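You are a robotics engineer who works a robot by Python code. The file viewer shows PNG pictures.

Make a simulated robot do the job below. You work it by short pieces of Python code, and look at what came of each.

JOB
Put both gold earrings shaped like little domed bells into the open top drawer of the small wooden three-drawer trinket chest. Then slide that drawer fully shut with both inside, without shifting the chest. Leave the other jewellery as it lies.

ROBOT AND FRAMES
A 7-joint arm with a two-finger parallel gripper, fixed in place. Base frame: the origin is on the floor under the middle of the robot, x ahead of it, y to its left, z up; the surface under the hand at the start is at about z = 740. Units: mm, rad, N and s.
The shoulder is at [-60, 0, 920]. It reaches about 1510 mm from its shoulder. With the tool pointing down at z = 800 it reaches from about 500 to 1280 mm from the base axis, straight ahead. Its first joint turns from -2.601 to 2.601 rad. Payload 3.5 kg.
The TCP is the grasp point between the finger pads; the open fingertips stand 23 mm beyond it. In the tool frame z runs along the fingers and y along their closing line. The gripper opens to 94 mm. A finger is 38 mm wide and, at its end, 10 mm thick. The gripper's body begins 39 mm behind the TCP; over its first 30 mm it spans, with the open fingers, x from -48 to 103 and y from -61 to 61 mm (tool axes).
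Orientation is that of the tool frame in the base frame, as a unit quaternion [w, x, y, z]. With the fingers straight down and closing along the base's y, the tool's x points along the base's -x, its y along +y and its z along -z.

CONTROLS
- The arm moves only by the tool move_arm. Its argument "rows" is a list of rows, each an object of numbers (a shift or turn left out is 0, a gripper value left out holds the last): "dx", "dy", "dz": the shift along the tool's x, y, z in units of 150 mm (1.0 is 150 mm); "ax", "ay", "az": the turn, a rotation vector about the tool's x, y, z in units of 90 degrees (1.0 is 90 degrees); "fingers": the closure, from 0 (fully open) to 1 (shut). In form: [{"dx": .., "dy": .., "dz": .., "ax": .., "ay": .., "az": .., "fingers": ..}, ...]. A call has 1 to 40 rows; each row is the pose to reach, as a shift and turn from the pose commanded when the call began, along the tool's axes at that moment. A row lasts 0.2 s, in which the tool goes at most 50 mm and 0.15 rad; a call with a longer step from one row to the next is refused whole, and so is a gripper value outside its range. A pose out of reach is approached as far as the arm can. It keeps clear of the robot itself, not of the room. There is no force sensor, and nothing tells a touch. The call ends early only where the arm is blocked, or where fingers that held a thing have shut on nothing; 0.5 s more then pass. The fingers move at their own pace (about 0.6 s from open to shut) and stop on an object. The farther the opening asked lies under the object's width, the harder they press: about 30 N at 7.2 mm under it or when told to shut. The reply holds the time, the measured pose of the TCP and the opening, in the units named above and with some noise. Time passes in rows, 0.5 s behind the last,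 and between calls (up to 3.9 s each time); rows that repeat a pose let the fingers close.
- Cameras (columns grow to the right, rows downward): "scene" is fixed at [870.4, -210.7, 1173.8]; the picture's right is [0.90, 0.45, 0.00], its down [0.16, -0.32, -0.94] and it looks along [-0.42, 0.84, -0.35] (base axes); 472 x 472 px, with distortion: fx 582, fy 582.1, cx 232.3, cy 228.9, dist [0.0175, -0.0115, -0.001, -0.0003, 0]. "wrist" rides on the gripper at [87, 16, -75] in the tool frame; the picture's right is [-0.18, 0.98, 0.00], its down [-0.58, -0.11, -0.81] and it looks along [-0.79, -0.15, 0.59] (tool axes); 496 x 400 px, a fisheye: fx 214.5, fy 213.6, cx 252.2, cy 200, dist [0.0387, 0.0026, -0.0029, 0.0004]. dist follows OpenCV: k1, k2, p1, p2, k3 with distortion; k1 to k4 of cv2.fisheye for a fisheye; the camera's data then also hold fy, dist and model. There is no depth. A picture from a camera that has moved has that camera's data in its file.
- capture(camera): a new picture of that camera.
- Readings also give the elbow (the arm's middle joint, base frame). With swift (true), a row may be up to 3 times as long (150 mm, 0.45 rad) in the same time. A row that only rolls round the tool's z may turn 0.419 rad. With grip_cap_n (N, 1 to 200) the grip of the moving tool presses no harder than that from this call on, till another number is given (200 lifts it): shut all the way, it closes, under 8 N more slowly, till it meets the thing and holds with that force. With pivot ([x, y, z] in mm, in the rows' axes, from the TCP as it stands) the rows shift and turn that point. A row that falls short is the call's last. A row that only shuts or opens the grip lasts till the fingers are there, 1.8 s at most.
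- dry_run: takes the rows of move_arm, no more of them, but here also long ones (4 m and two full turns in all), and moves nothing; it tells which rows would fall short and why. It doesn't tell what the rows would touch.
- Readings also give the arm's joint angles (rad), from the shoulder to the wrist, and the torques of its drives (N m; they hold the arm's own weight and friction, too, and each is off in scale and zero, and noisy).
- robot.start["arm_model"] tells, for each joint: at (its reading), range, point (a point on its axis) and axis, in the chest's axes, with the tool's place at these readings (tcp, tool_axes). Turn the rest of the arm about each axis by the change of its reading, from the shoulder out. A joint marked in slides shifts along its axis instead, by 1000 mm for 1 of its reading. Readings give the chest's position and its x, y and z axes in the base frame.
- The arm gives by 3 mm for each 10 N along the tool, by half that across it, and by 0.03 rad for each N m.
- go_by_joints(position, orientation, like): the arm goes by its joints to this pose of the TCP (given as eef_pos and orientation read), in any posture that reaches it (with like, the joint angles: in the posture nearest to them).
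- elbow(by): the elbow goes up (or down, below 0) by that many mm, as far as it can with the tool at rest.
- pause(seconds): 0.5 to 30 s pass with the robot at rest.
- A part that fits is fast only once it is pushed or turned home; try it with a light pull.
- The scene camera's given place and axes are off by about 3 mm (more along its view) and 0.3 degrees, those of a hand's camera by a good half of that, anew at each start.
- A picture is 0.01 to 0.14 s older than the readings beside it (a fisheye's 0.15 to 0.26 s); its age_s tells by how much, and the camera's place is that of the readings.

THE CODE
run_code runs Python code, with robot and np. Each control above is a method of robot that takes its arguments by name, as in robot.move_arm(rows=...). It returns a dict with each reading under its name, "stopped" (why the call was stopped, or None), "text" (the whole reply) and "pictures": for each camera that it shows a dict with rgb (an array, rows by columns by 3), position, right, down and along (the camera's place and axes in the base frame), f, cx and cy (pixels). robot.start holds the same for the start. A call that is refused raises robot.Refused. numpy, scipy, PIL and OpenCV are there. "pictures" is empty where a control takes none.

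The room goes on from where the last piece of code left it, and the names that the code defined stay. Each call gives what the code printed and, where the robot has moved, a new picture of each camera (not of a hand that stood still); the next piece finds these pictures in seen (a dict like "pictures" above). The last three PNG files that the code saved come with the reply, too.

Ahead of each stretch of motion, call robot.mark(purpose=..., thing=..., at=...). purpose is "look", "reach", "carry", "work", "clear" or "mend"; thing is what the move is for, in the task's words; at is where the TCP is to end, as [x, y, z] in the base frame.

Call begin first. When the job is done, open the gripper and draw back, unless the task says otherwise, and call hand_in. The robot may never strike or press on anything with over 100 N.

Request:
begin()

```text
The code runs in /workdir/runs/start0.
clock: 0.0
eef_pos: [832.7, 714.8, 1183.9]
orientation: [0.0, 0.0, 1.0, -0.001]
grip_width: 94.0
joint angles: [-0.674, 1.937, 0.326, 0.358, 0.0, -1.937, 0.674]
joint torques: [-1.54, 38.43, 16.02, 10.53, -0.23, -0.3, -0.53]
elbow: [761.6, 656.2, 1323.8]
chest position: [-60.2, 2.4, 919.2]
chest axes: [[1.0, 0.0004, 0.0001], [-0.0004, 1.0, -0.0014], [-0.0001, 0.0014, 1.0]]
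at 0 s; pictures: scene, wrist
```

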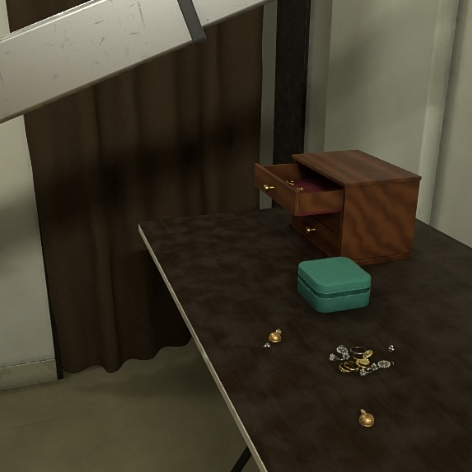

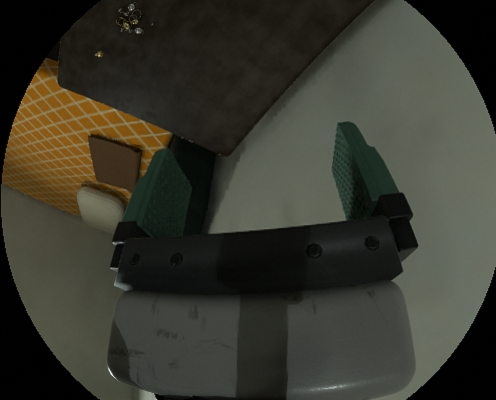

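```python
import cv2, numpy as np
from PIL import Image
print({k:v for k,v in robot.start.items() if k not in ('pictures',)})
for k,p in robot.start['pictures'].items():
    print(k,{a:b for a,b in p.items() if a!='rgb'})
def cap(cam,n=8):
    ps=[robot.capture(camera=cam)['pictures'][cam] for i in range(n)]
    p=dict(ps[-1]); p['rgb']=np.mean([q['rgb'].astype(float) for q in ps],0)
    return p
r=robot.capture(camera='scene');print(r['text'])
r=robot.capture(camera='scene');print(r['text'])
```

```text
{'stopped': None, 'text': 'clock: 0.0\neef_pos: [832.7, 714.8, 1183.9]\norientation: [0.0, 0.0, 1.0, -0.001]\ngrip_width: 94.0\njoint angles: [-0.674, 1.937, 0.326, 0.358, 0.0, -1.937, 0.674]\njoint torques: [-1.54, 38.43, 16.02, 10.53, -0.23, -0.3, -0.53]\nelbow: [761.6, 656.2, 1323.8]\nchest position: [-60.2, 2.4, 919.2]\nchest axes: [[1.0, 0.0004, 0.0001], [-0.0004, 1.0, -0.0014], [-0.0001, 0.0014, 1.0]]', 'clock': 0.0, 'eef_pos': [832.7, 714.8, 1183.9], 'orientation': [0.0, 0.0, 1.0, -0.001], 'grip_width': 94.0, 'joint angles': [-0.674, 1.937, 0.326, 0.358, 0.0, -1.937, 0.674], 'joint torques': [-1.54, 38.43, 16.02, 10.53, -0.23, -0.3, -0.53], 'elbow': [761.6, 656.2, 1323.8], 'chest position': [-60.2, 2.4, 919.2], 'chest axes': [[1.0, 0.0004, 0.0001], [-0.0004, 1.0, -0.0014], [-0.0001, 0.0014, 1.0]], 'arm_model': {'at': [-0.67352, 1.93714, 0.32603, 0.35832, 0.00017, -1.93679, 0.67317], 'range': [[-2.56563, 2.56563], [0.66323, 2.40855], [0.0, 0.40143], [0.0, 0.40143], [-2.86234, 2.86234], [-2.00713, 2.00713], [-3.00197, 3.00197]], 'point': [[0.1, -1.1, -129.1], [0.1, -1.3, 0.9], [544.6, 432.9, 268.6], [820.8, 653.0, 404.4], [820.8, 653.0, 404.4], [893.7, 711.2, 440.3], [893.7, 711.3, 375.3]], 'axis': [[-0.0001, 0.0014, -1.0], [0.6238, -0.7816, -0.0012], [0.7298, 0.5819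, 0.3588], [0.7298, 0.5819, 0.3588], [0.7298, 0.5819, 0.3588], [0.6238, -0.7816, -0.0014], [0.0, 0.0018, -1.0]], 'slides': [False, False, True, True, False, False, False], 'tcp': [893.7, 711.5, 268.3], 'tool_axes': [[-1.0, -0.0004, 0.0], [-0.0004, 1.0, 0.0018], [0.0, 0.0018, -1.0]]}}
scene {'position': array([ 870.4, -210.7, 1173.8]), 'right': array([0.8953, 0.4454, 0.    ]), 'down': array([ 0.1573, -0.3161, -0.9356]), 'along': array([-0.4168,  0.8377, -0.3531]), 'f': 582.0, 'cx': 232.3, 'cy': 228.9, 'fy': 582.1, 'dist': array([ 0.0175, -0.0115, -0.001 , -0.0003,  0.    ]), 'model': 'radial', 'age_s': 0.067}
wrist {'position': array([ 747.3,  730.7, 1258.2]), 'right': array([ 0.1824,  0.9833, -0.0014]), 'down': array([ 0.5817, -0.1067,  0.8063]), 'along': array([ 0.7927, -0.148 , -0.5915]), 'f': 214.5, 'cx': 252.2, 'cy': 200.0, 'fy': 213.6, 'dist': array([ 0.0387,  0.0026, -0.0029,  0.0004]), 'model': 'fisheye', 'age_s': 0.243}
taken
taken
at 0 s; pictures: none, as the robot has not moved
```

```python
S0=cap('scene',16); W0=cap('wrist',8)
def crop(p,x0,y0,x1,y1,s,name,gamma=0.7,ticks=10,marks=None):
    a=np.clip(np.asarray(p['rgb'],float)[y0:y1,x0:x1]/255,0,1)**gamma*255
    a=cv2.resize(a.astype(np.float32),None,fx=s,fy=s,interpolation=cv2.INTER_CUBIC)
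    a=np.ascontiguousarray(np.clip(a,0,255).astype(np.uint8))
    for x in range(x0,x1):
        if x%ticks==0:
            X=int((x-x0+.5)*s); cv2.line(a,(X,0),(X,6),(255,255,0),1); cv2.putText(a,str(x),(X-10,18),0,0.35,(255,255,0),1)
    for y in range(y0,y1):
        if y%ticks==0:
            Y=int((y-y0+.5)*s); cv2.line(a,(0,Y),(6,Y),(255,255,0),1); cv2.putText(a,str(y),(8,Y+4),0,0.35,(255,255,0),1)
    if marks is not None:
        for m in marks:
            m=np.atleast_2d(m)
            q=[(int(round((u-x0+.5)*s-.5)),int(round((v-y0+.5)*s-.5))) for u,v in m]
            if len(q)==1: cv2.drawMarker(a,q[0],(0,255,255),cv2.MARKER_CROSS,8,1)
            else:
                for i in range(len(q)-1): cv2.line(a,q[i],q[i+1],(0,255,255),1)
    Image.fromarray(a).save(name)
crop(S0,240,135,435,275,6,'a.png')
crop(S0,250,315,410,440,7,'b.png')
crop(W0,70,0,190,80,8,'c.png')
```

```text
at 0 s; pictures: a.png, b.png, c.png
```

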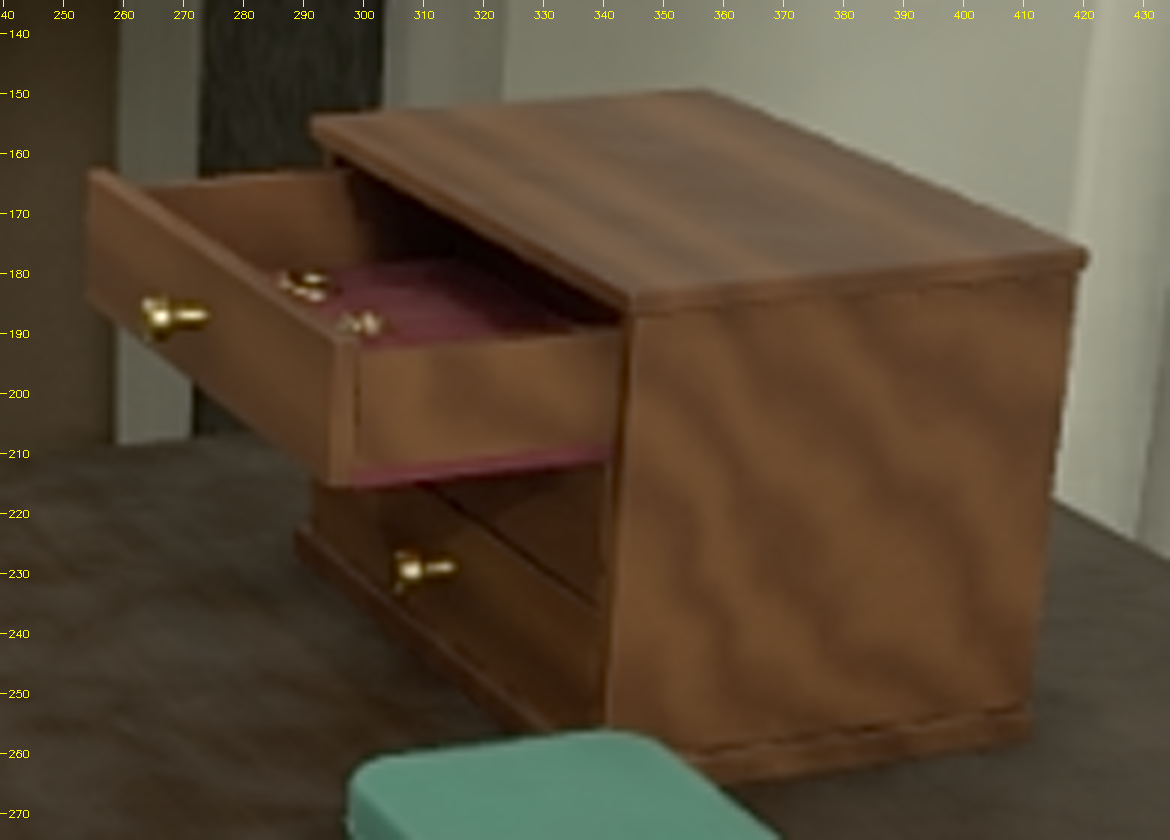

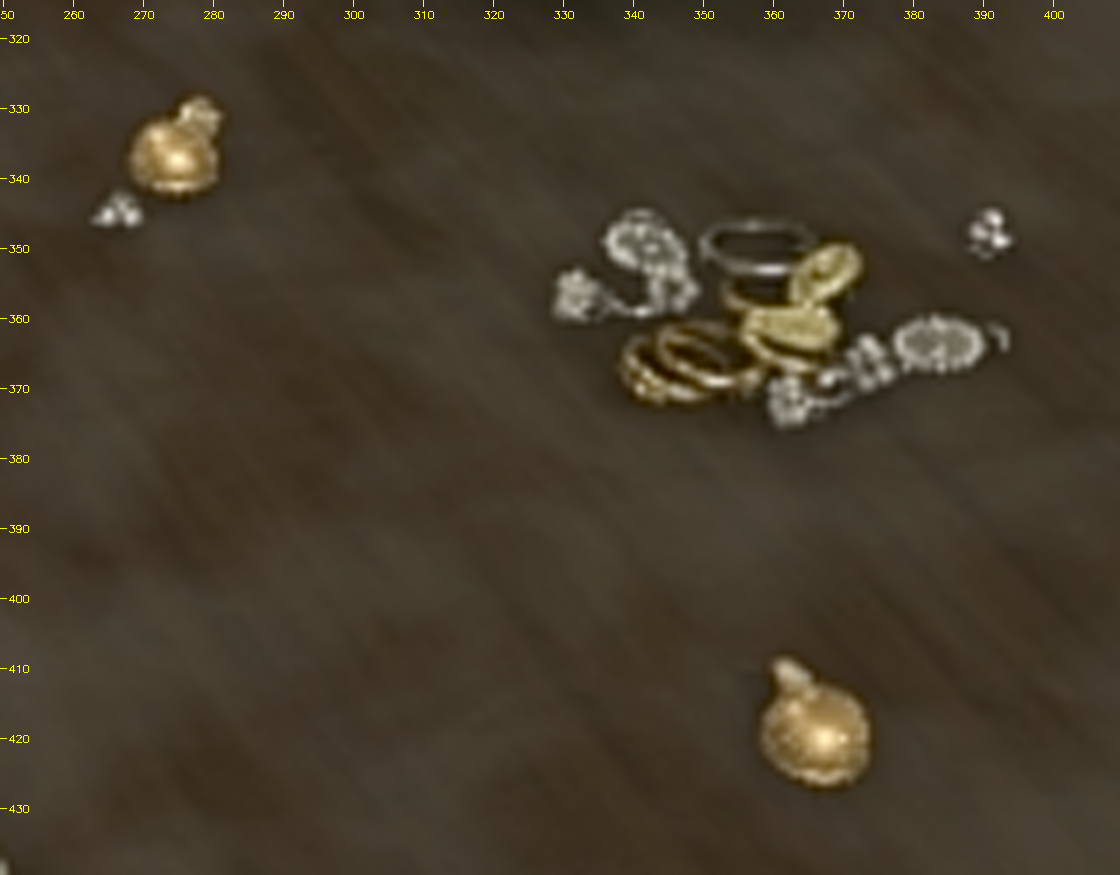

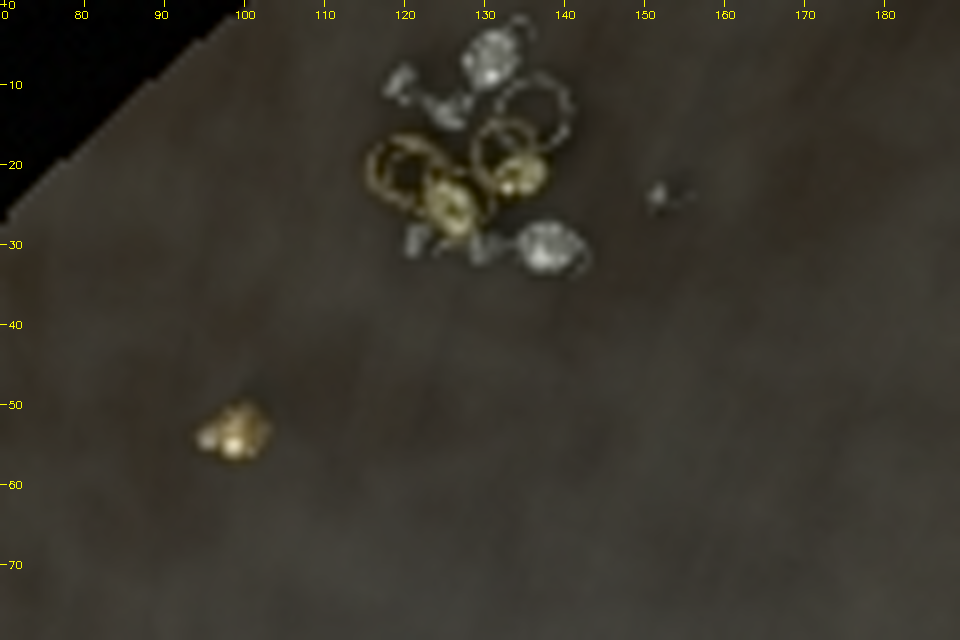

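```python
from scipy.spatial.transform import Rotation as Rot, Slerp
from scipy.optimize import least_squares
np.set_printoptions(precision=2,suppress=True)
def K(p): return np.array([[p['f'],0,p['cx']],[0,p['fy'],p['cy']],[0,0,1.]])
def Rc(p): return np.array([p['right'],p['down'],p['along']]).T
def ray(p,uv):
    uv=np.array(uv,float).reshape(1,1,2)
    if p['model']=='fisheye':
        x=(uv[0,0,0]-p['cx'])/p['f']; y=(uv[0,0,1]-p['cy'])/p['fy']; td=np.hypot(x,y); t=td; k=p['dist']
        for i in range(30): t=td/(1+k[0]*t**2+k[1]*t**4+k[2]*t**6+k[3]*t**8)
        d=np.array([x/td*np.sin(t),y/td*np.sin(t),np.cos(t)])
    else:
        n=cv2.undistortPoints(uv,K(p),np.array(p['dist']))[0,0]; d=np.array([n[0],n[1],1.]); d/=np.linalg.norm(d)
    return Rc(p)@d
def proj(p,P):
    P=np.atleast_2d(np.array(P,float)); c=(P-p['position'])@Rc(p)
    if p['model']=='fisheye':
        r=np.hypot(c[:,0],c[:,1]); t=np.arctan2(r,c[:,2]); k=p['dist']; td=t*(1+k[0]*t**2+k[1]*t**4+k[2]*t**6+k[3]*t**8)
        return np.c_[p['cx']+p['f']*td*c[:,0]/r,p['cy']+p['fy']*td*c[:,1]/r]
    return cv2.projectPoints(c,np.zeros(3),np.zeros(3),K(p),np.array(p['dist']))[0][:,0]
def onz(p,uv,z):
    d=ray(p,uv); return p['position']+d*(z-p['position'][2])/d[2]
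def tri(obs):
    A=np.zeros((3,3));b=np.zeros(3)
    for p,uv in obs:
        d=ray(p,uv); M=np.eye(3)-np.outer(d,d); A+=M; b+=M@p['position']
    X=np.linalg.solve(A,b)
    return X,[round(float(np.linalg.norm(np.cross(X-p['position'],ray(p,uv)))),1) for p,uv in obs]
for n,uv in dict(b1=(274.3,337),b2=(366,419.5),st=(266.5,345),st2=(391,348),ov=(383.5,363.5),ov2=(341,349),tc=(139,224)).items():
    print(n,onz(S0,uv,740))
for n,uv in dict(b=(99.5,53),st2=(151.5,23.7),ov=(137.7,30),ov2=(131,6.5),c=(222,156),c2=(59,87)).items():
    print('w',n,onz(W0,uv,740))
print(tri([(S0,(366,419.5)),(W0,(99.5,53))]))
print(tri([(S0,(391,348)),(W0,(151.5,23.7))]))
print(tri([(S0,(383.5,363.5)),(W0,(137.7,30))]))
print(tri([(S0,(341,349)),(W0,(131,6.5))]))
```

```text
b1 [604.45 457.19 740.  ]
b2 [765.09 339.87 740.  ]
st [602.88 433.   740.  ]
st2 [758.21 502.   740.  ]
ov [757.51 460.07 740.  ]
ov2 [697.81 469.04 740.  ]
tc [164.82 755.52 740.  ]
w b [760.1  339.64 740.  ]
w st2 [751.26 502.82 740.  ]
w ov [751.94 465.15 740.  ]
w ov2 [692.78 472.29 740.  ]
w c [1186.44  549.01  740.  ]
w c2 [781.28 142.88 740.  ]
(array([762.55, 339.97, 739.7 ]), [2.5, 2.5])
(array([754.61, 503.06, 739.16]), [3.4, 3.4])
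(array([754.35, 464.19, 737.16]), [2.4, 2.4])
(array([694.79, 472.01, 738.2 ]), [2.2, 2.2])
at 0 s; pictures: none, as the robot has not moved
```

```python
ZT=739.
print(onz(S0,(411,257.5),ZT),onz(S0,(288.5,227),ZT),onz(S0,(360,264.5),ZT))
for z in (865,870,875,880,885):
    T=[onz(S0,uv,z) for uv in [(291.3,154),(356.5,149.5),(421,176),(343.8,184)]]
    print(z,np.array(T)[:,:2].ravel(),[round(np.linalg.norm(T[i]-T[(i+1)%4]),1) for i in range(4)])
for z in (855,860,865,870):
    print(z,[onz(S0,uv,z)[:2] for uv in [(254.3,163),(257.5,162.7),(295,191.3),(299,190.8),(342,189),(296,163)]])
print('teal',[onz(S0,uv,ZT) for uv in [(297,292),(318,313),(369,305)]],[onz(S0,uv,785) for uv in [(298,262),(345,256),(371,277),(320,286)]])
crop(W0,80,100,440,300,3,'c.png',ticks=20)
```

```text
[723.87 833.82 739.  ] [459.44 884.49 739.  ] [646.98 759.96 739.  ]
865 [ 411.06 1014.14  531.94 1124.24  707.83  952.19  587.44  830.24] [np.float64(163.5), np.float64(246.0), np.float64(171.4), np.float64(254.8)]
870 [ 418.5   994.31  537.42 1102.63  710.46  933.36  592.02  813.38] [np.float64(160.9), np.float64(242.1), np.float64(168.6), np.float64(250.7)]
875 [ 425.94  974.48  542.9  1081.01  713.09  914.53  596.6   796.53] [np.float64(158.2), np.float64(238.1), np.float64(165.8), np.float64(246.6)]
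880 [ 433.38  954.64  548.38 1059.4   715.73  895.7   601.18  779.67] [np.float64(155.6), np.float64(234.1), np.float64(163.0), np.float64(242.4)]
885 [ 440.81  934.81  553.86 1037.78  718.36  876.87  605.76  762.82] [np.float64(152.9), np.float64(230.1), np.float64(160.3), np.float64(238.3)]
855 [array([353.64, 937.27]), array([358.89, 942.88]), array([510.4 , 776.17]), array([515.98, 782.51]), array([584.83, 829.61]), array([436.35, 978.27])]
860 [array([361.74, 919.27]), array([366.91, 924.79]), array([516.04, 760.69]), array([521.54, 766.93]), array([589.31, 813.29]), array([443.16, 959.62])]
865 [array([369.85, 901.27]), array([374.93, 906.7 ]), array([521.69, 745.21]), array([527.1 , 751.35]), array([593.79, 796.98]), array([449.97, 940.98])]
870 [array([377.95, 883.26]), array([382.95, 888.61]), array([527.34, 729.73]), array([532.66, 735.78]), array([598.27, 780.66]), array([456.77, 922.33])]
teal [array([583.21, 605.22, 739.  ]), array([636.84, 552.99, 739.  ]), array([700.19, 613.31, 739.  ])] [array([576.83, 621.8 , 785.  ]), array([638.91, 680.44, 785.  ]), array([698.24, 618.24, 785.  ]), array([637.51, 552.94, 785.  ])]
at 0 s; pictures: c.png
```

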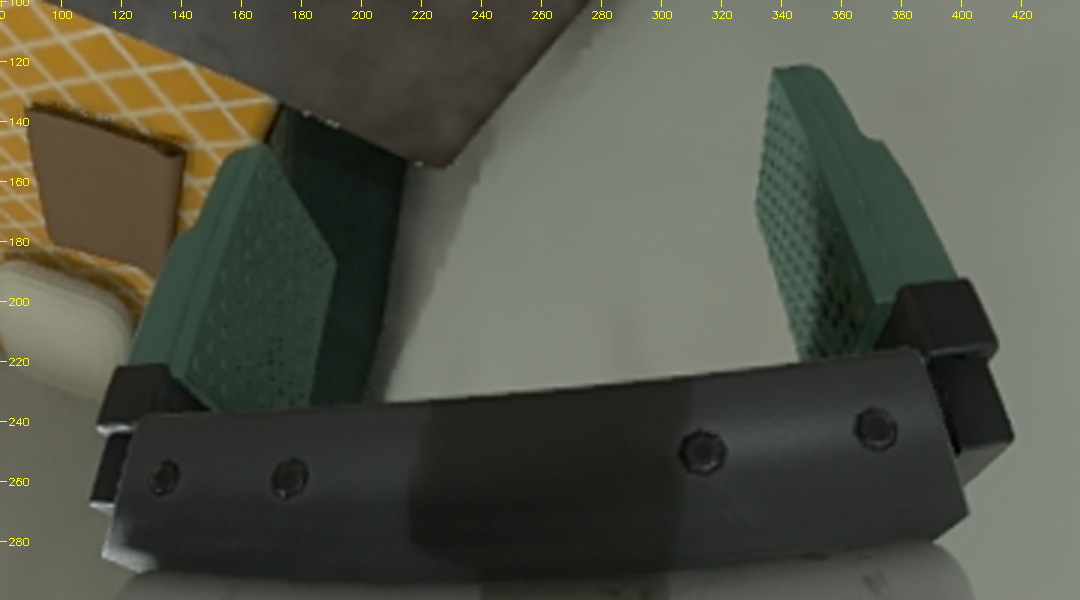

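```python
def CH(x):
    o=np.array([x[0],x[1],0]); u=np.array([np.cos(x[2]),np.sin(x[2]),0]); v=np.array([-u[1],u[0],0])
    return lambda a,b,z: o+a*u+b*v+np.array([0,0,z])
def model(x):
    C=CH(x); D,W,H,out,zd,ins,zb,kn=x[3:]
    return [(C(0,0,H),(343.8,184)),(C(D,0,H),(421,176)),(C(D,W,H),(356.5,149.5)),(C(0,W,H),(291.3,154)),
     (C(D,0,ZT),(411,257.5)),(C(0,W,ZT),(288.5,227)),
     (C(-out,ins,zd),(295,191.3)),(C(-out,W-ins,zd),(254.3,163)),(C(-out,ins,zb),(294.5,215.5)),(C(-out,W-ins,zb),(254,184)),
     (C(3,ins,zd-1),(342,189)),(C(-out-kn,W/2,(zd+zb)/2),(265.7,187.3))]
def res(x): return np.concatenate([proj(S0,P)[0]-uv for P,uv in model(x)])
s=least_squares(res,[615,725,0.78,150,220,895,85,880,10,840,15]); xc=s.x; print(xc,np.degrees(xc[2]),res(xc))
for P,uv in model(xc): print(P)
# fingers in the tool frame
def Rq(q): return Rot.from_quat([q[1],q[2],q[3],q[0]])
R0=Rq(robot.start['orientation']).as_matrix(); P0=np.array(robot.start['eef_pos'])
camT=dict(W0); camT['position']=R0.T@(W0['position']-P0)
for k in ('right','down','along'): camT[k]=R0.T@W0[k]
print(camT['position'])
for uv,y in [((168,147.5),-47),((191.5,187),-47),((337,122.5),47),((331.5,168),47),((371,200),47)]:
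    d=ray(camT,uv); print(camT['position']+d*(y-camT['position'][1])/d[1])
```

```text
[616.06 725.96   0.77 151.28 225.72 896.37  84.16 886.77  11.28 844.79
  13.75] 44.35023631589154 [ 0.12 -0.22 -0.36  0.33  0.57 -0.41 -0.21  0.28 -0.07  0.44 -0.06 -0.5
  0.37  0.55 -0.15  0.32 -0.08 -0.05 -0.13 -0.35 -0.07 -1.19  0.07  0.74]
[616.06 725.96 896.37]
[724.23 831.71 896.37]
[566.44 993.13 896.37]
[458.27 887.37 896.37]
[724.23 831.71 739.  ]
[458.27 887.37 739.  ]
[548.   675.2  886.77]
[405.97 820.48 886.77]
[548.   675.2  844.79]
[405.97 820.48 844.79]
[610.32 736.13 885.77]
[467.15 738.23 865.78]
[ 85.4   15.75 -74.33]
[ 18.76 -47.    20.71]
[-18.38 -47.    20.41]
[23.09 47.   14.3 ]
[-10.44  47.    14.84]
[ 22.99  47.   -33.49]
at 0 s; pictures: none, as the robot has not moved
```

```python
print(tri([(S0,(362,410.5)),(W0,(95.3,54.3))]))
for z in (743,746,749): print(z,onz(S0,(274.3,337),z),onz(S0,(366,419.5),z),onz(S0,(266.5,345),z))
def Ryaw(deg,tilt=0):
    return Rot.from_euler('z',deg,degrees=True)*Rot.from_matrix(np.diag([-1.,1,-1]))*Rot.from_euler('y',tilt,degrees=True)
cmd={'p':P0.copy(),'R':Rq(robot.start['orientation']),'f':0.0}
def fing(w): return float(np.clip(1-w/94.,0,1))
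def torows(poses):
    Ri=cmd['R'].inv(); rows=[]
    for p,R,f in poses:
        d=Ri.apply(np.array(p)-cmd['p'])/150; a=(Ri*R).as_rotvec()/(np.pi/2)
        rows.append(dict(dx=float(d[0]),dy=float(d[1]),dz=float(d[2]),ax=float(a[0]),ay=float(a[1]),az=float(a[2]),fingers=float(f)))
    return rows
def plan(pts,R=None,f=None,step=42,blend=40,rspan=(0,1),fspan=(0,1),nmin=2):
    pts=[cmd['p']]+[np.array(p,float) for p in pts]; R=cmd['R'] if R is None else R; f=cmd['f'] if f is None else f
    path=[pts[0]]
    for i in range(1,len(pts)-1):
        a,b,c=pts[i-1:i+2]; la=np.linalg.norm(b-a); lc=np.linalg.norm(c-b)
        A=b+(a-b)/la*min(blend,la*.5); C=b+(c-b)/lc*min(blend,lc*.5)
        for t in np.linspace(0,1,15): path.append((1-t)**2*A+2*t*(1-t)*b+t*t*C)
    path.append(pts[-1]); path=np.array(path); L=np.r_[0,np.cumsum(np.linalg.norm(np.diff(path,axis=0),axis=1))]
    sl=Slerp([0,1],Rot.concatenate([cmd['R'],R]))
    for n in range(nmin,41):
        t=(np.arange(n)+.5)/n; v=np.minimum(1,np.minimum(t,1-t)/0.28); v=np.sin(v*np.pi/2); s=np.cumsum(v)/v.sum()
        poses=[(np.array([np.interp(x*L[-1],L,path[:,k]) for k in range(3)]),sl(float(np.clip((x-rspan[0])/(rspan[1]-rspan[0]),0,1))),cmd['f']+(f-cmd['f'])*np.clip((x-fspan[0])/(fspan[1]-fspan[0]),0,1)) for x in s]
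        al=[(cmd['p'],cmd['R'],0)]+poses
        if max(np.linalg.norm(al[i+1][0]-al[i][0]) for i in range(n))<=step and max((al[i][1].inv()*al[i+1][1]).magnitude() for i in range(n))<=0.135: return poses
    raise Exception('too long')
log=[]
def run(poses,**kw):
    r=robot.move_arm(rows=torows(poses),**kw)
    cmd['p'],cmd['R'],cmd['f']=np.array(poses[-1][0],float),poses[-1][1],float(poses[-1][2])
    print(r['text']); print('stopped',r['stopped'],'cmd',cmd['p'],'err',np.array(r['eef_pos'])-cmd['p'],'rot err',(cmd['R'].inv()*Rq(r['orientation'])).as_rotvec()*1000)
    log.append((cmd['p'].copy(),cmd['R'],r))
    return r
ps=plan([(772,345,900),(765,333,815)],Ryaw(44),fing(46),rspan=(0,.85),fspan=(.2,.8))
print(len(ps)); print(robot.dry_run(rows=torows(ps))['text'])
```

```text
(array([758.77, 336.35, 752.94]), [1.6, 1.6])
743 [606.29 452.57 743.  ] [765.82 336.07 743.  ] [604.73 428.55 743.  ]
746 [608.13 447.96 746.  ] [766.55 332.26 746.  ] [606.58 424.1  746.  ]
749 [609.97 443.34 749.  ] [767.28 328.45 749.  ] [608.43 419.65 749.  ]
17
every row is in reach
at 0 s; pictures: scene, wrist
```

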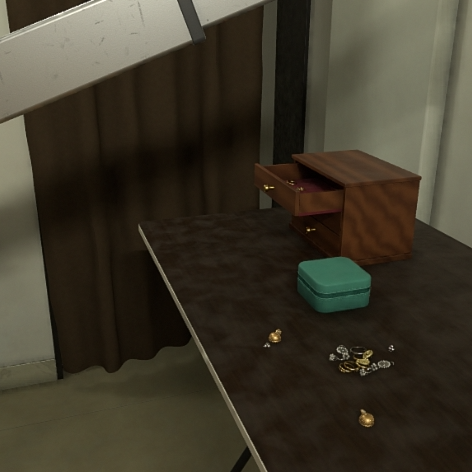

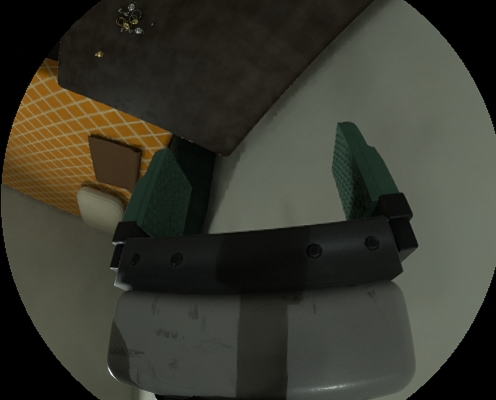

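```python
robot.mark(purpose='reach',thing='first gold bell earring',at=[764,334,763])
ps=plan([(770,345,900),(764,334,805)],Ryaw(44),fing(46),blend=80,rspan=(0,.85),fspan=(.2,.8))
r=run(ps)
S1=cap('scene',8); W1=cap('wrist',12)
crop(W1,190,50,330,200,7,'a.png',marks=[proj(W1,[764,334,745])])
crop(S1,300,320,440,445,7,'b.png')
```

```text
clock: 4.4
eef_pos: [764.9, 334.2, 806.9]
orientation: [0.002, -0.376, 0.926, 0.002]
grip_width: 46.0
joint angles: [-0.382, 1.639, 0.161, 0.19, 0.005, -1.635, -0.387]
joint torques: [-1.81, 29.53, 3.91, 0.83, -0.28, -0.28, -0.49]
elbow: [674.6, 295.6, 975.4]
joints allow a turn about the tool's z of: [3.316, -2.618]
chest position: [-60.3, 1.9, 919.2]
chest axes: [[1.0, 0.0, 0.0002], [0.0, 1.0, -0.0007], [-0.0002, 0.0007, 1.0]]
stopped None cmd [764. 334. 805.] err [0.9 0.2 1.9] rot err [-2.21 -5.21 -3.47]
at 4 s; pictures: scene, wrist, a.png, b.png
```

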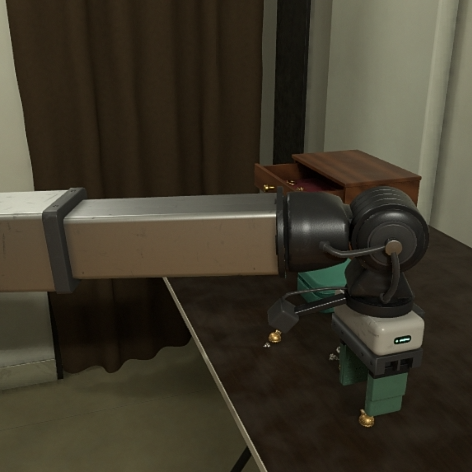

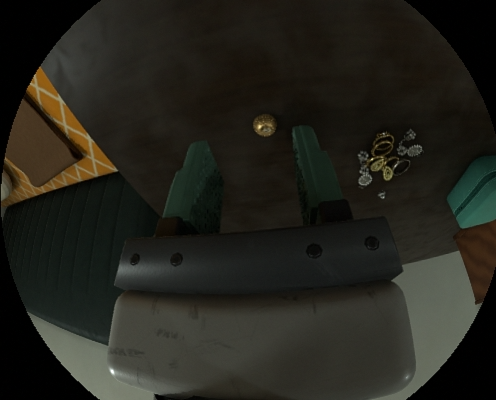

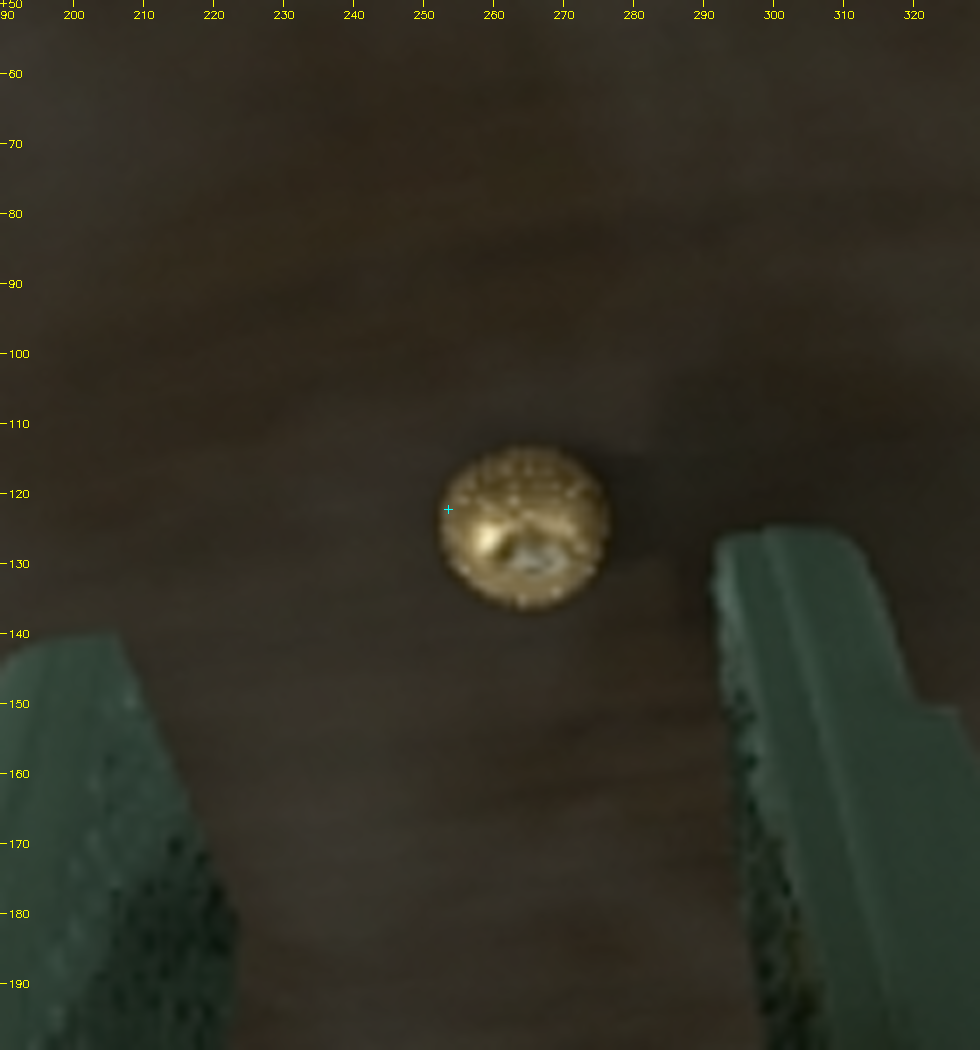

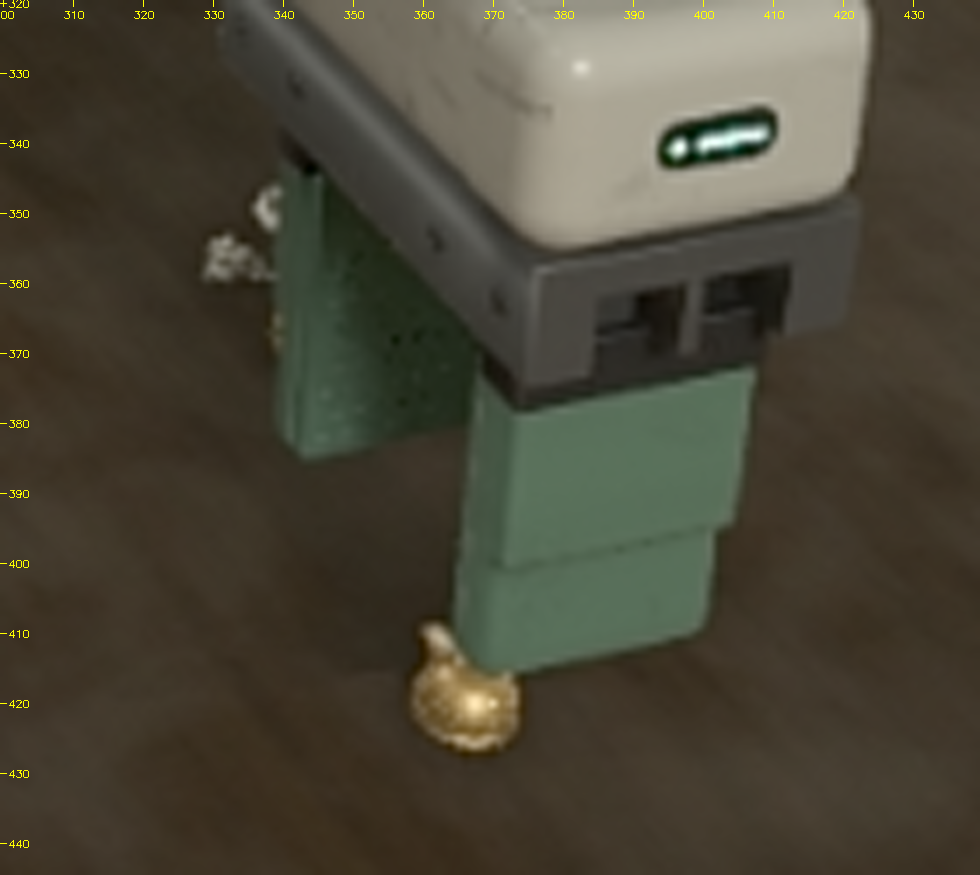

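```python
for i in range(4):
    r=robot.capture(camera='wrist'); p=r['pictures']['wrist']; print(p['position'],p['along']*1000,r.keys())
print(tri([(S0,(366,419.5)),(W1,(264.5,125))]),tri([(W0,(99.5,53)),(W1,(264.5,125))]))
for z in (739,742,745,748): print(onz(W1,(264.5,125),z))
r=log[-1][2]; P1=np.array(r['eef_pos']); R1=Rq(r['orientation'])
def fingerlines(P,R,w):
    out=[]
    for s in (-1,1):
        a,b=s*w/2,s*(w/2+10)
        out.append(P+R.apply([[19,a,23],[-19,a,23],[-19,b,23],[19,b,23],[19,a,23],[19,a,-23]]))
    return out
crop(S1,320,330,430,435,9,'b.png',marks=[proj(S1,l) for l in fingerlines(P1,R1,46)])
crop(W1,150,105,360,245,5,'a.png',marks=[proj(W1,l) for l in fingerlines(P1,R1,46)])
crop(W1,345,115,496,320,6,'c.png')
```

```text
[691.  283.6 880.7] [ 672.   449.  -588.9] dict_keys(['stopped', 'text', 'taken', 'pictures'])
[691.  283.6 880.7] [ 672.   449.  -588.9] dict_keys(['stopped', 'text', 'taken', 'pictures'])
[691.  283.6 880.7] [ 672.   449.  -588.9] dict_keys(['stopped', 'text', 'taken', 'pictures'])
[691.  283.6 880.7] [ 672.   449.  -588.9] dict_keys(['stopped', 'text', 'taken', 'pictures'])
(array([764.86, 344.93, 736.89]), [0.9, 0.9]) (array([760.85, 342.45, 744.38]), [0.9, 0.9])
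[764.68 344.69 739.  ]
[763.12 343.4  742.  ]
[761.56 342.1  745.  ]
[760.   340.81 748.  ]
at 4 s; pictures: b.png, a.png, c.png
```

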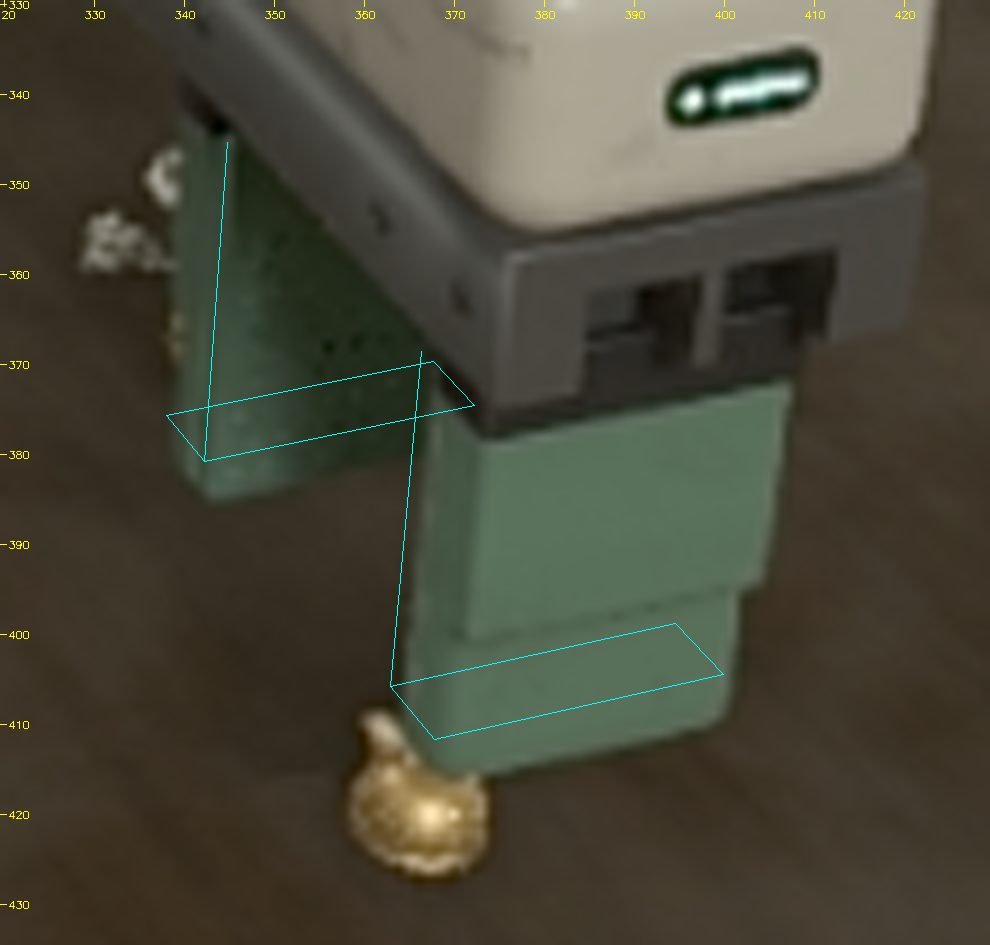

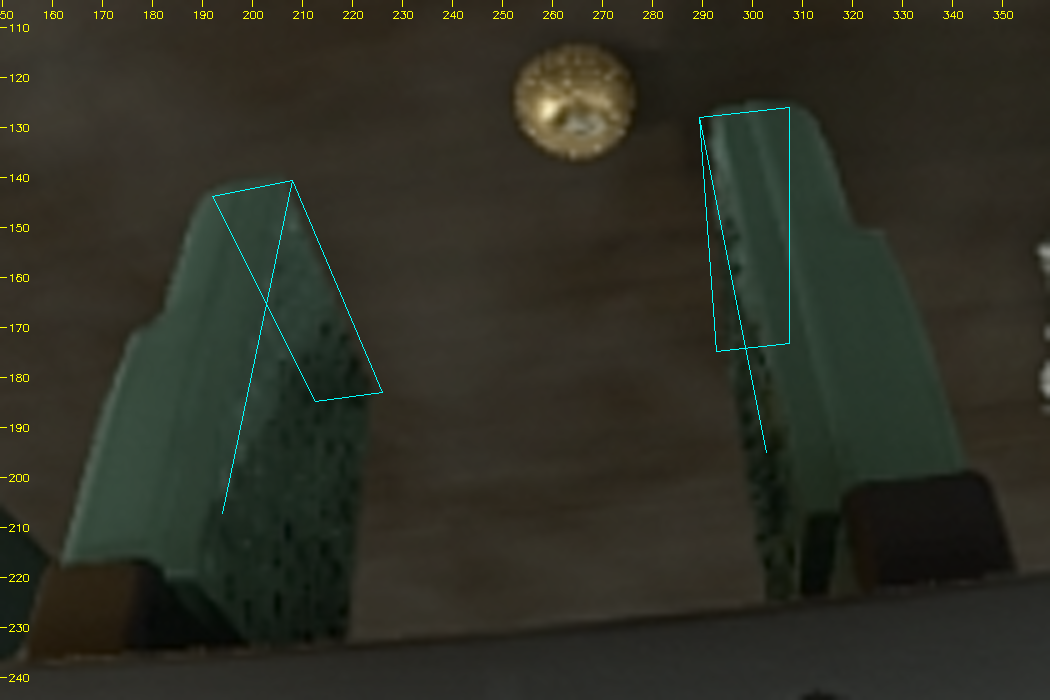

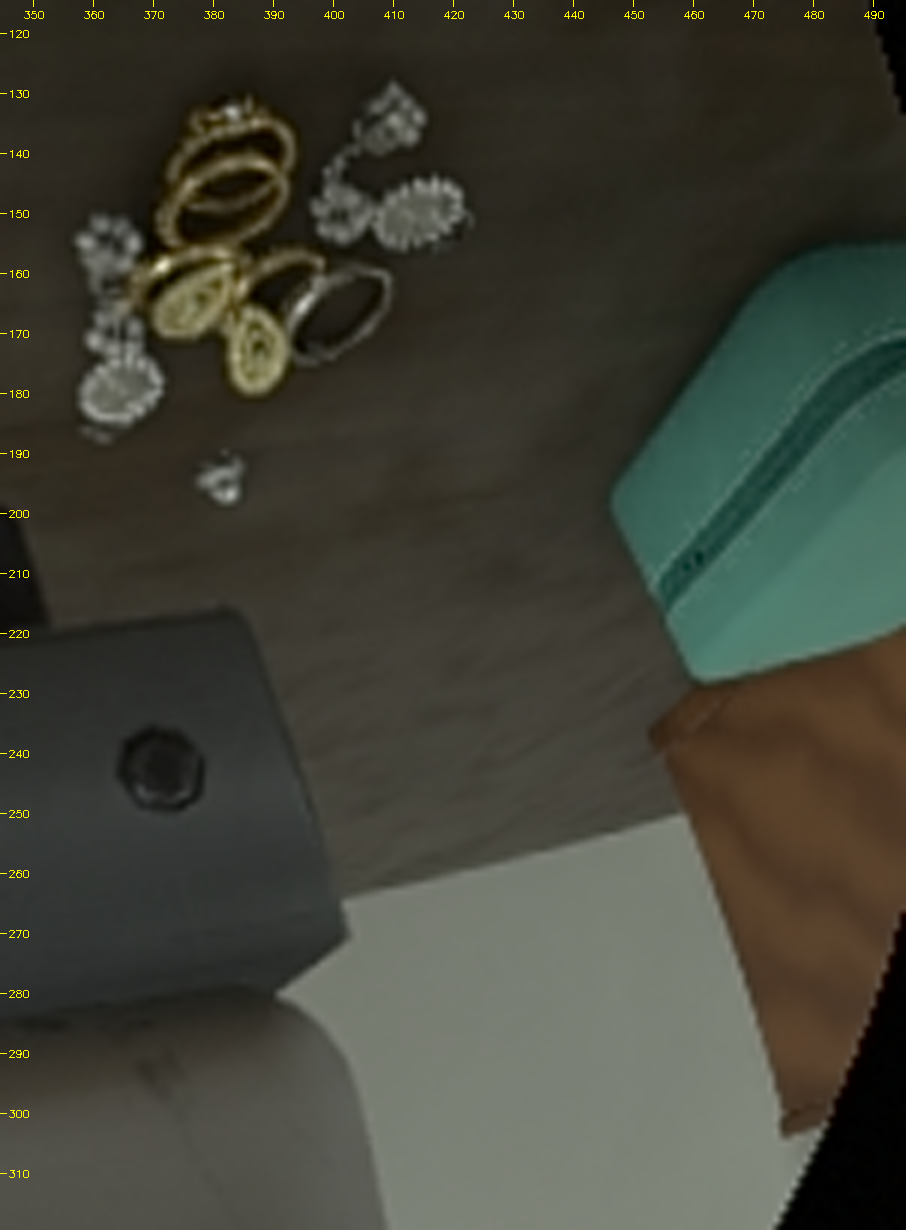

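```python
def adj(p,x):
    q=dict(p); M=Rc(p); q['position']=p['position']+M@x[:3]; M2=M@Rot.from_rotvec(x[3:6]).as_matrix()
    q['right'],q['down'],q['along']=M2.T; return q
views={'W0':(W0,P0,Rq(robot.start['orientation'])),'W1':(W1,P1,R1)}
tracks={'bell2':{'S':(366,419.5),'W0':(99.5,53),'W1':(264.5,125)},
 'st2':{'S':(391,348),'W0':(151.5,23.7),'W1':(381.5,194.7)},
 'ov':{'S':(383.5,363.5),'W0':(137.7,30),'W1':(364.5,179.3)},
 'ov2':{'S':(341.3,349),'W0':(131,6.5),'W1':(414.2,150)},
 'fl1':{'S':(332,356.7),'W0':(119.5,9.7),'W1':(410,134.3)},
 'fl2':{'S':(362.3,371.8),'W0':(121.5,29.3),'W1':(362.3,155.3)},
 'g1':{'S':(367.5,353.2),'W0':(134.3,21.3),'W1':(387.3,173)},
 'sr':{'S':(357.7,349.6),'W0':(136.2,13.3),'W1':(400.8,166.7)},
 'cb':{'S':(411,257.5),'W1':(452.3,236.5)},
 'ct':{'S':(421,176),'W1':(475,304)}}
# known tool points: (camera, view for tool pose, tool point, uv)
known=[('S','W1',(19,23,23),(342.8,385.3)),('S','W1',(19,-33,23),(369,416.3)),('S','W1',(-19,-33,23),(400.7,409.6)),
 ('W1','W1',(19,-23,23),(206.3,139.8)),('W1','W1',(-19,-23,23),(223.7,181)),('W1','W1',(19,23,23),(291.5,126.2)),
 ('W0','W0',(19,-47,23),(168,147.3)),('W0','W0',(-19,-47,23),(191.7,187)),('W0','W0',(19,47,23),(337,122.3)),('W0','W0',(-19,47,23),(331.3,168))]
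def BA():
    global xs,xw,xv,PT
    vn=list(views); tn=list(tracks)
    def un(x):
        return x[:6],x[6:12],{v:x[12+6*i:18+6*i] for i,v in enumerate(vn)},{t:x[12+6*len(vn)+3*i:][:3] for i,t in enumerate(tn)}
    def f(x):
        a,b,c,pt=un(x); cams={'S':adj(S0,a)}; cams.update({v:adj(views[v][0],b+c[v]) for v in vn})
        r=[a/[3,3,6,.005,.005,.005],b/[1.8,1.8,3.5,.003,.003,.003]]+[c[v]/[.4,.4,.4,.0015,.0015,.0015] for v in vn]
        for t in tn:
            for v,uv in tracks[t].items(): r.append((proj(cams[v],pt[t])[0]-uv)/.5)
        for cam,v,tp,uv in known:
            cc=cams['S'] if cam=='S' else adj(views[v][0],b)
            r.append((proj(cc,views[v][1]+views[v][2].apply(tp))[0]-uv)/(.7 if cam=='S' else 1.2))
        return np.concatenate(r)
    x0=np.r_[np.zeros(12+6*len(vn)),np.concatenate([tri([(S0 if v=='S' else views[v][0],uv) for v,uv in tracks[t].items()])[0] for t in tn])]
    s=least_squares(f,x0,x_scale='jac',loss='soft_l1'); xs,xw,xv,PT=un(s.x)
    print('scene',xs[:3],xs[3:]*1000,'wrist',xw[:3],xw[3:]*1000,'rms',np.sqrt(np.mean(s.fun**2)),'max',abs(s.fun).max())
    for t in tn: print(t,PT[t])
    return s
s=BA(); print(s.fun[-20:])
```

```text
scene [ 0.11 -2.5   2.96] [ 1.4  -1.45 -3.6 ] wrist [-0.47 -0.91  4.07] [-0.71 -0.28 -0.16] rms 0.6470300940368435 max 2.990402597901086
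bell2 [763.29 342.75 743.5 ]
st2 [755.77 504.52 744.28]
ov [755.01 465.74 741.55]
ov2 [695.98 473.12 741.94]
fl1 [690.84 446.07 744.96]
fl2 [735.9  430.28 744.8 ]
g1 [731.62 470.39 747.8 ]
sr [716.99 479.6  744.17]
cb [720.13 841.17 741.21]
ct [720.24 839.54 899.71]
[ 0.22 -0.46 -0.46  0.21  0.29 -0.5   0.93  0.18  1.98  2.27  0.1   0.74
 -0.86 -2.46 -0.13 -1.26 -1.17 -2.99 -0.84  0.49]
at 4 s; pictures: none, as the robot has not moved
```

```python
ZT=740.
robot.mark(purpose='reach',thing='first gold bell earring',at=[763,342.5,764])
r=run(plan([(762.3,342.3,785),(762.3,342.3,762.7)],step=14,blend=15,f=fing(38)))
def snap(name,n=10):
    r=log[-1][2]; W=cap('wrist',n); S=cap('scene',n)
    allv[name]=(W,np.array(r['eef_pos']),Rq(r['orientation']))
    return adj(S,xs),adj(W,xw),allv[name][1],allv[name][2]
allv={}
S2,W2,P2,R2=snap('W2')
circ=lambda c,rad:np.array([[c[0]+rad*np.cos(t),c[1]+rad*np.sin(t),c[2]] for t in np.linspace(0,2*np.pi,40)])
crop(W2,185,105,325,215,7,'a.png',marks=[proj(W2,circ((763,342.5,742),9))])
crop(S2,320,370,420,460,8,'b.png')
```

```text
clock: 5.9
eef_pos: [763.3, 342.7, 763.0]
orientation: [0.002, -0.376, 0.926, 0.001]
grip_width: 37.0
joint angles: [-0.393, 1.59, 0.162, 0.19, 0.002, -1.587, -0.379]
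joint torques: [-1.64, 29.49, 0.51, -0.46, -0.17, -0.31, -0.45]
elbow: [673.5, 302.2, 935.6]
joints allow a turn about the tool's z of: [3.316, -2.618]
chest position: [-60.3, 1.9, 919.2]
chest axes: [[1.0, 0.0, 0.0002], [0.0, 1.0, -0.0008], [-0.0002, 0.0008, 1.0]]
stopped None cmd [762.3 342.3 762.7] err [1.  0.4 0.3] rot err [-0.36 -4.46 -3.47]
at 6 s; pictures: scene, wrist, a.png, b.png
```

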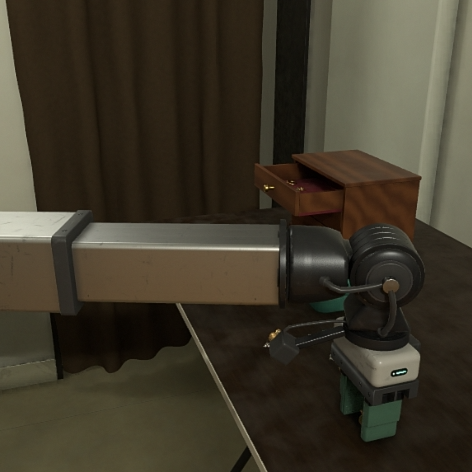

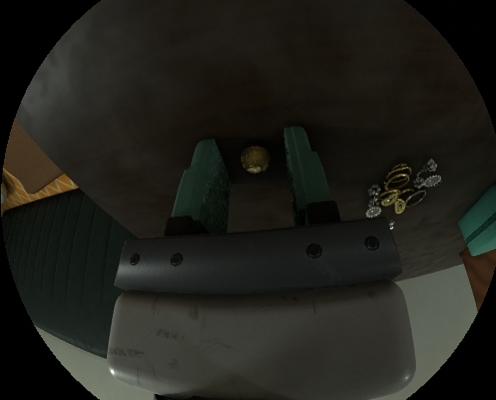

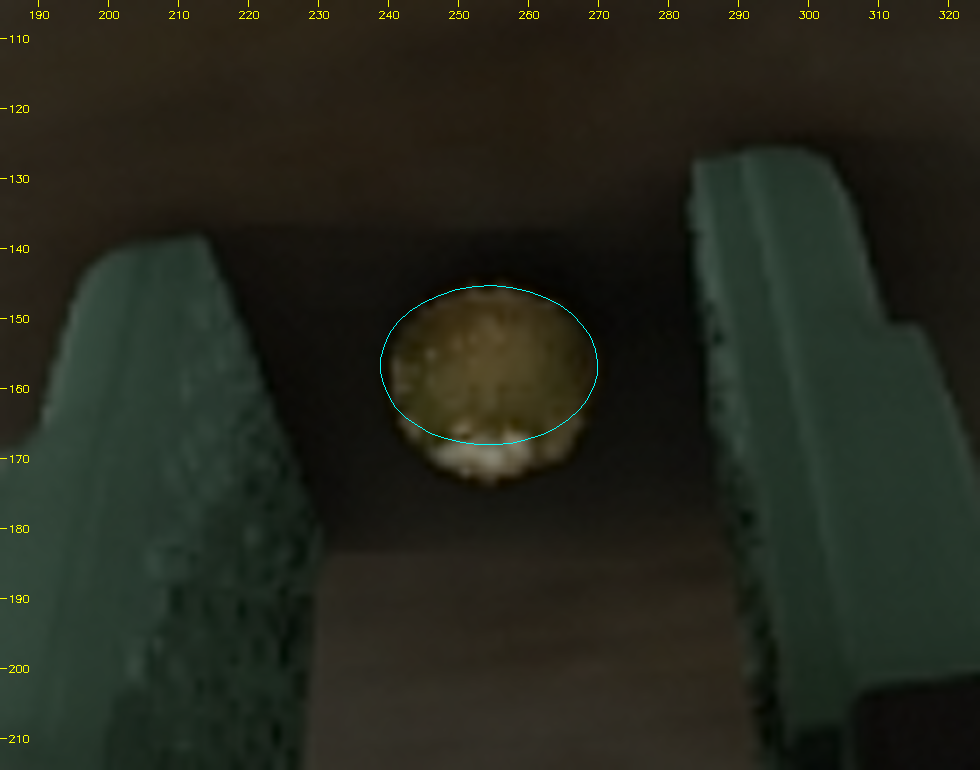

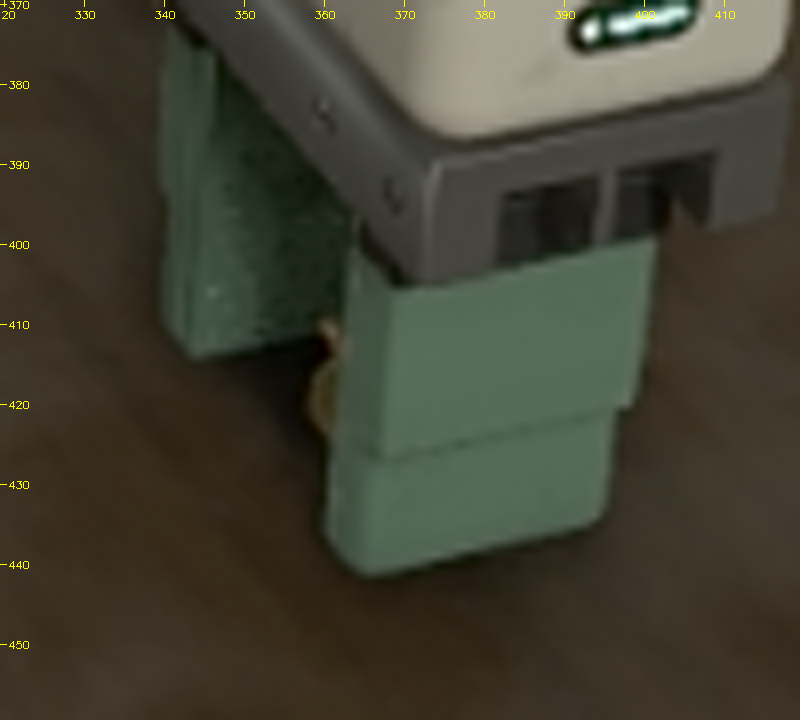

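```python
r=run([(cmd['p'],cmd['R'],1.0)],grip_cap_n=8)
S3,W3,P3,R3=snap('W3')
crop(W3,185,105,325,215,7,'a.png')
# chest refit with the corrected scene camera
Sa=adj(S0,xs)
def res(x): return np.concatenate([proj(Sa,P)[0]-uv for P,uv in model(x)])
xc=least_squares(res,xc).x; print(xc,np.degrees(xc[2])); C=CH(xc)
def toC(P): 
    d=np.array(P)-[xc[0],xc[1],0]; return np.array([d[0]*np.cos(xc[2])+d[1]*np.sin(xc[2]),-d[0]*np.sin(xc[2])+d[1]*np.cos(xc[2]),d[2]])
for uv in [(290,182),(299.5,188.5)]: print(toC(onz(Sa,uv,855)))
print(C(-38,70,0))
```

```text
clock: 7.7
eef_pos: [763.0, 343.4, 764.3]
orientation: [0.001, -0.377, 0.926, -0.002]
grip_width: 16.2
joint angles: [-0.394, 1.59, 0.162, 0.19, -0.002, -1.588, -0.377]
joint torques: [-2.73, 29.01, 1.04, -0.47, -0.27, -0.21, -0.41]
elbow: [669.3, 301.9, 933.6]
joints allow a turn about the tool's z of: [3.316, -2.618]
chest position: [-60.3, 1.9, 919.2]
chest axes: [[1.0, 0.0, 0.0002], [0.0, 1.0, -0.0008], [-0.0002, 0.0008, 1.0]]
stopped None cmd [762.3 342.3 762.7] err [0.7 1.1 1.6] rot err [ 4.46 -0.36 -5.33]
[611.12 735.02   0.78 152.34 226.79 898.15  84.69 888.1   11.33 845.83
  13.84] 44.53619056592834
[-22.82 175.56 855.  ]
[-23.29 128.43 855.  ]
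[534.94 758.26   0.  ]
at 8 s; pictures: scene, wrist, a.png
```

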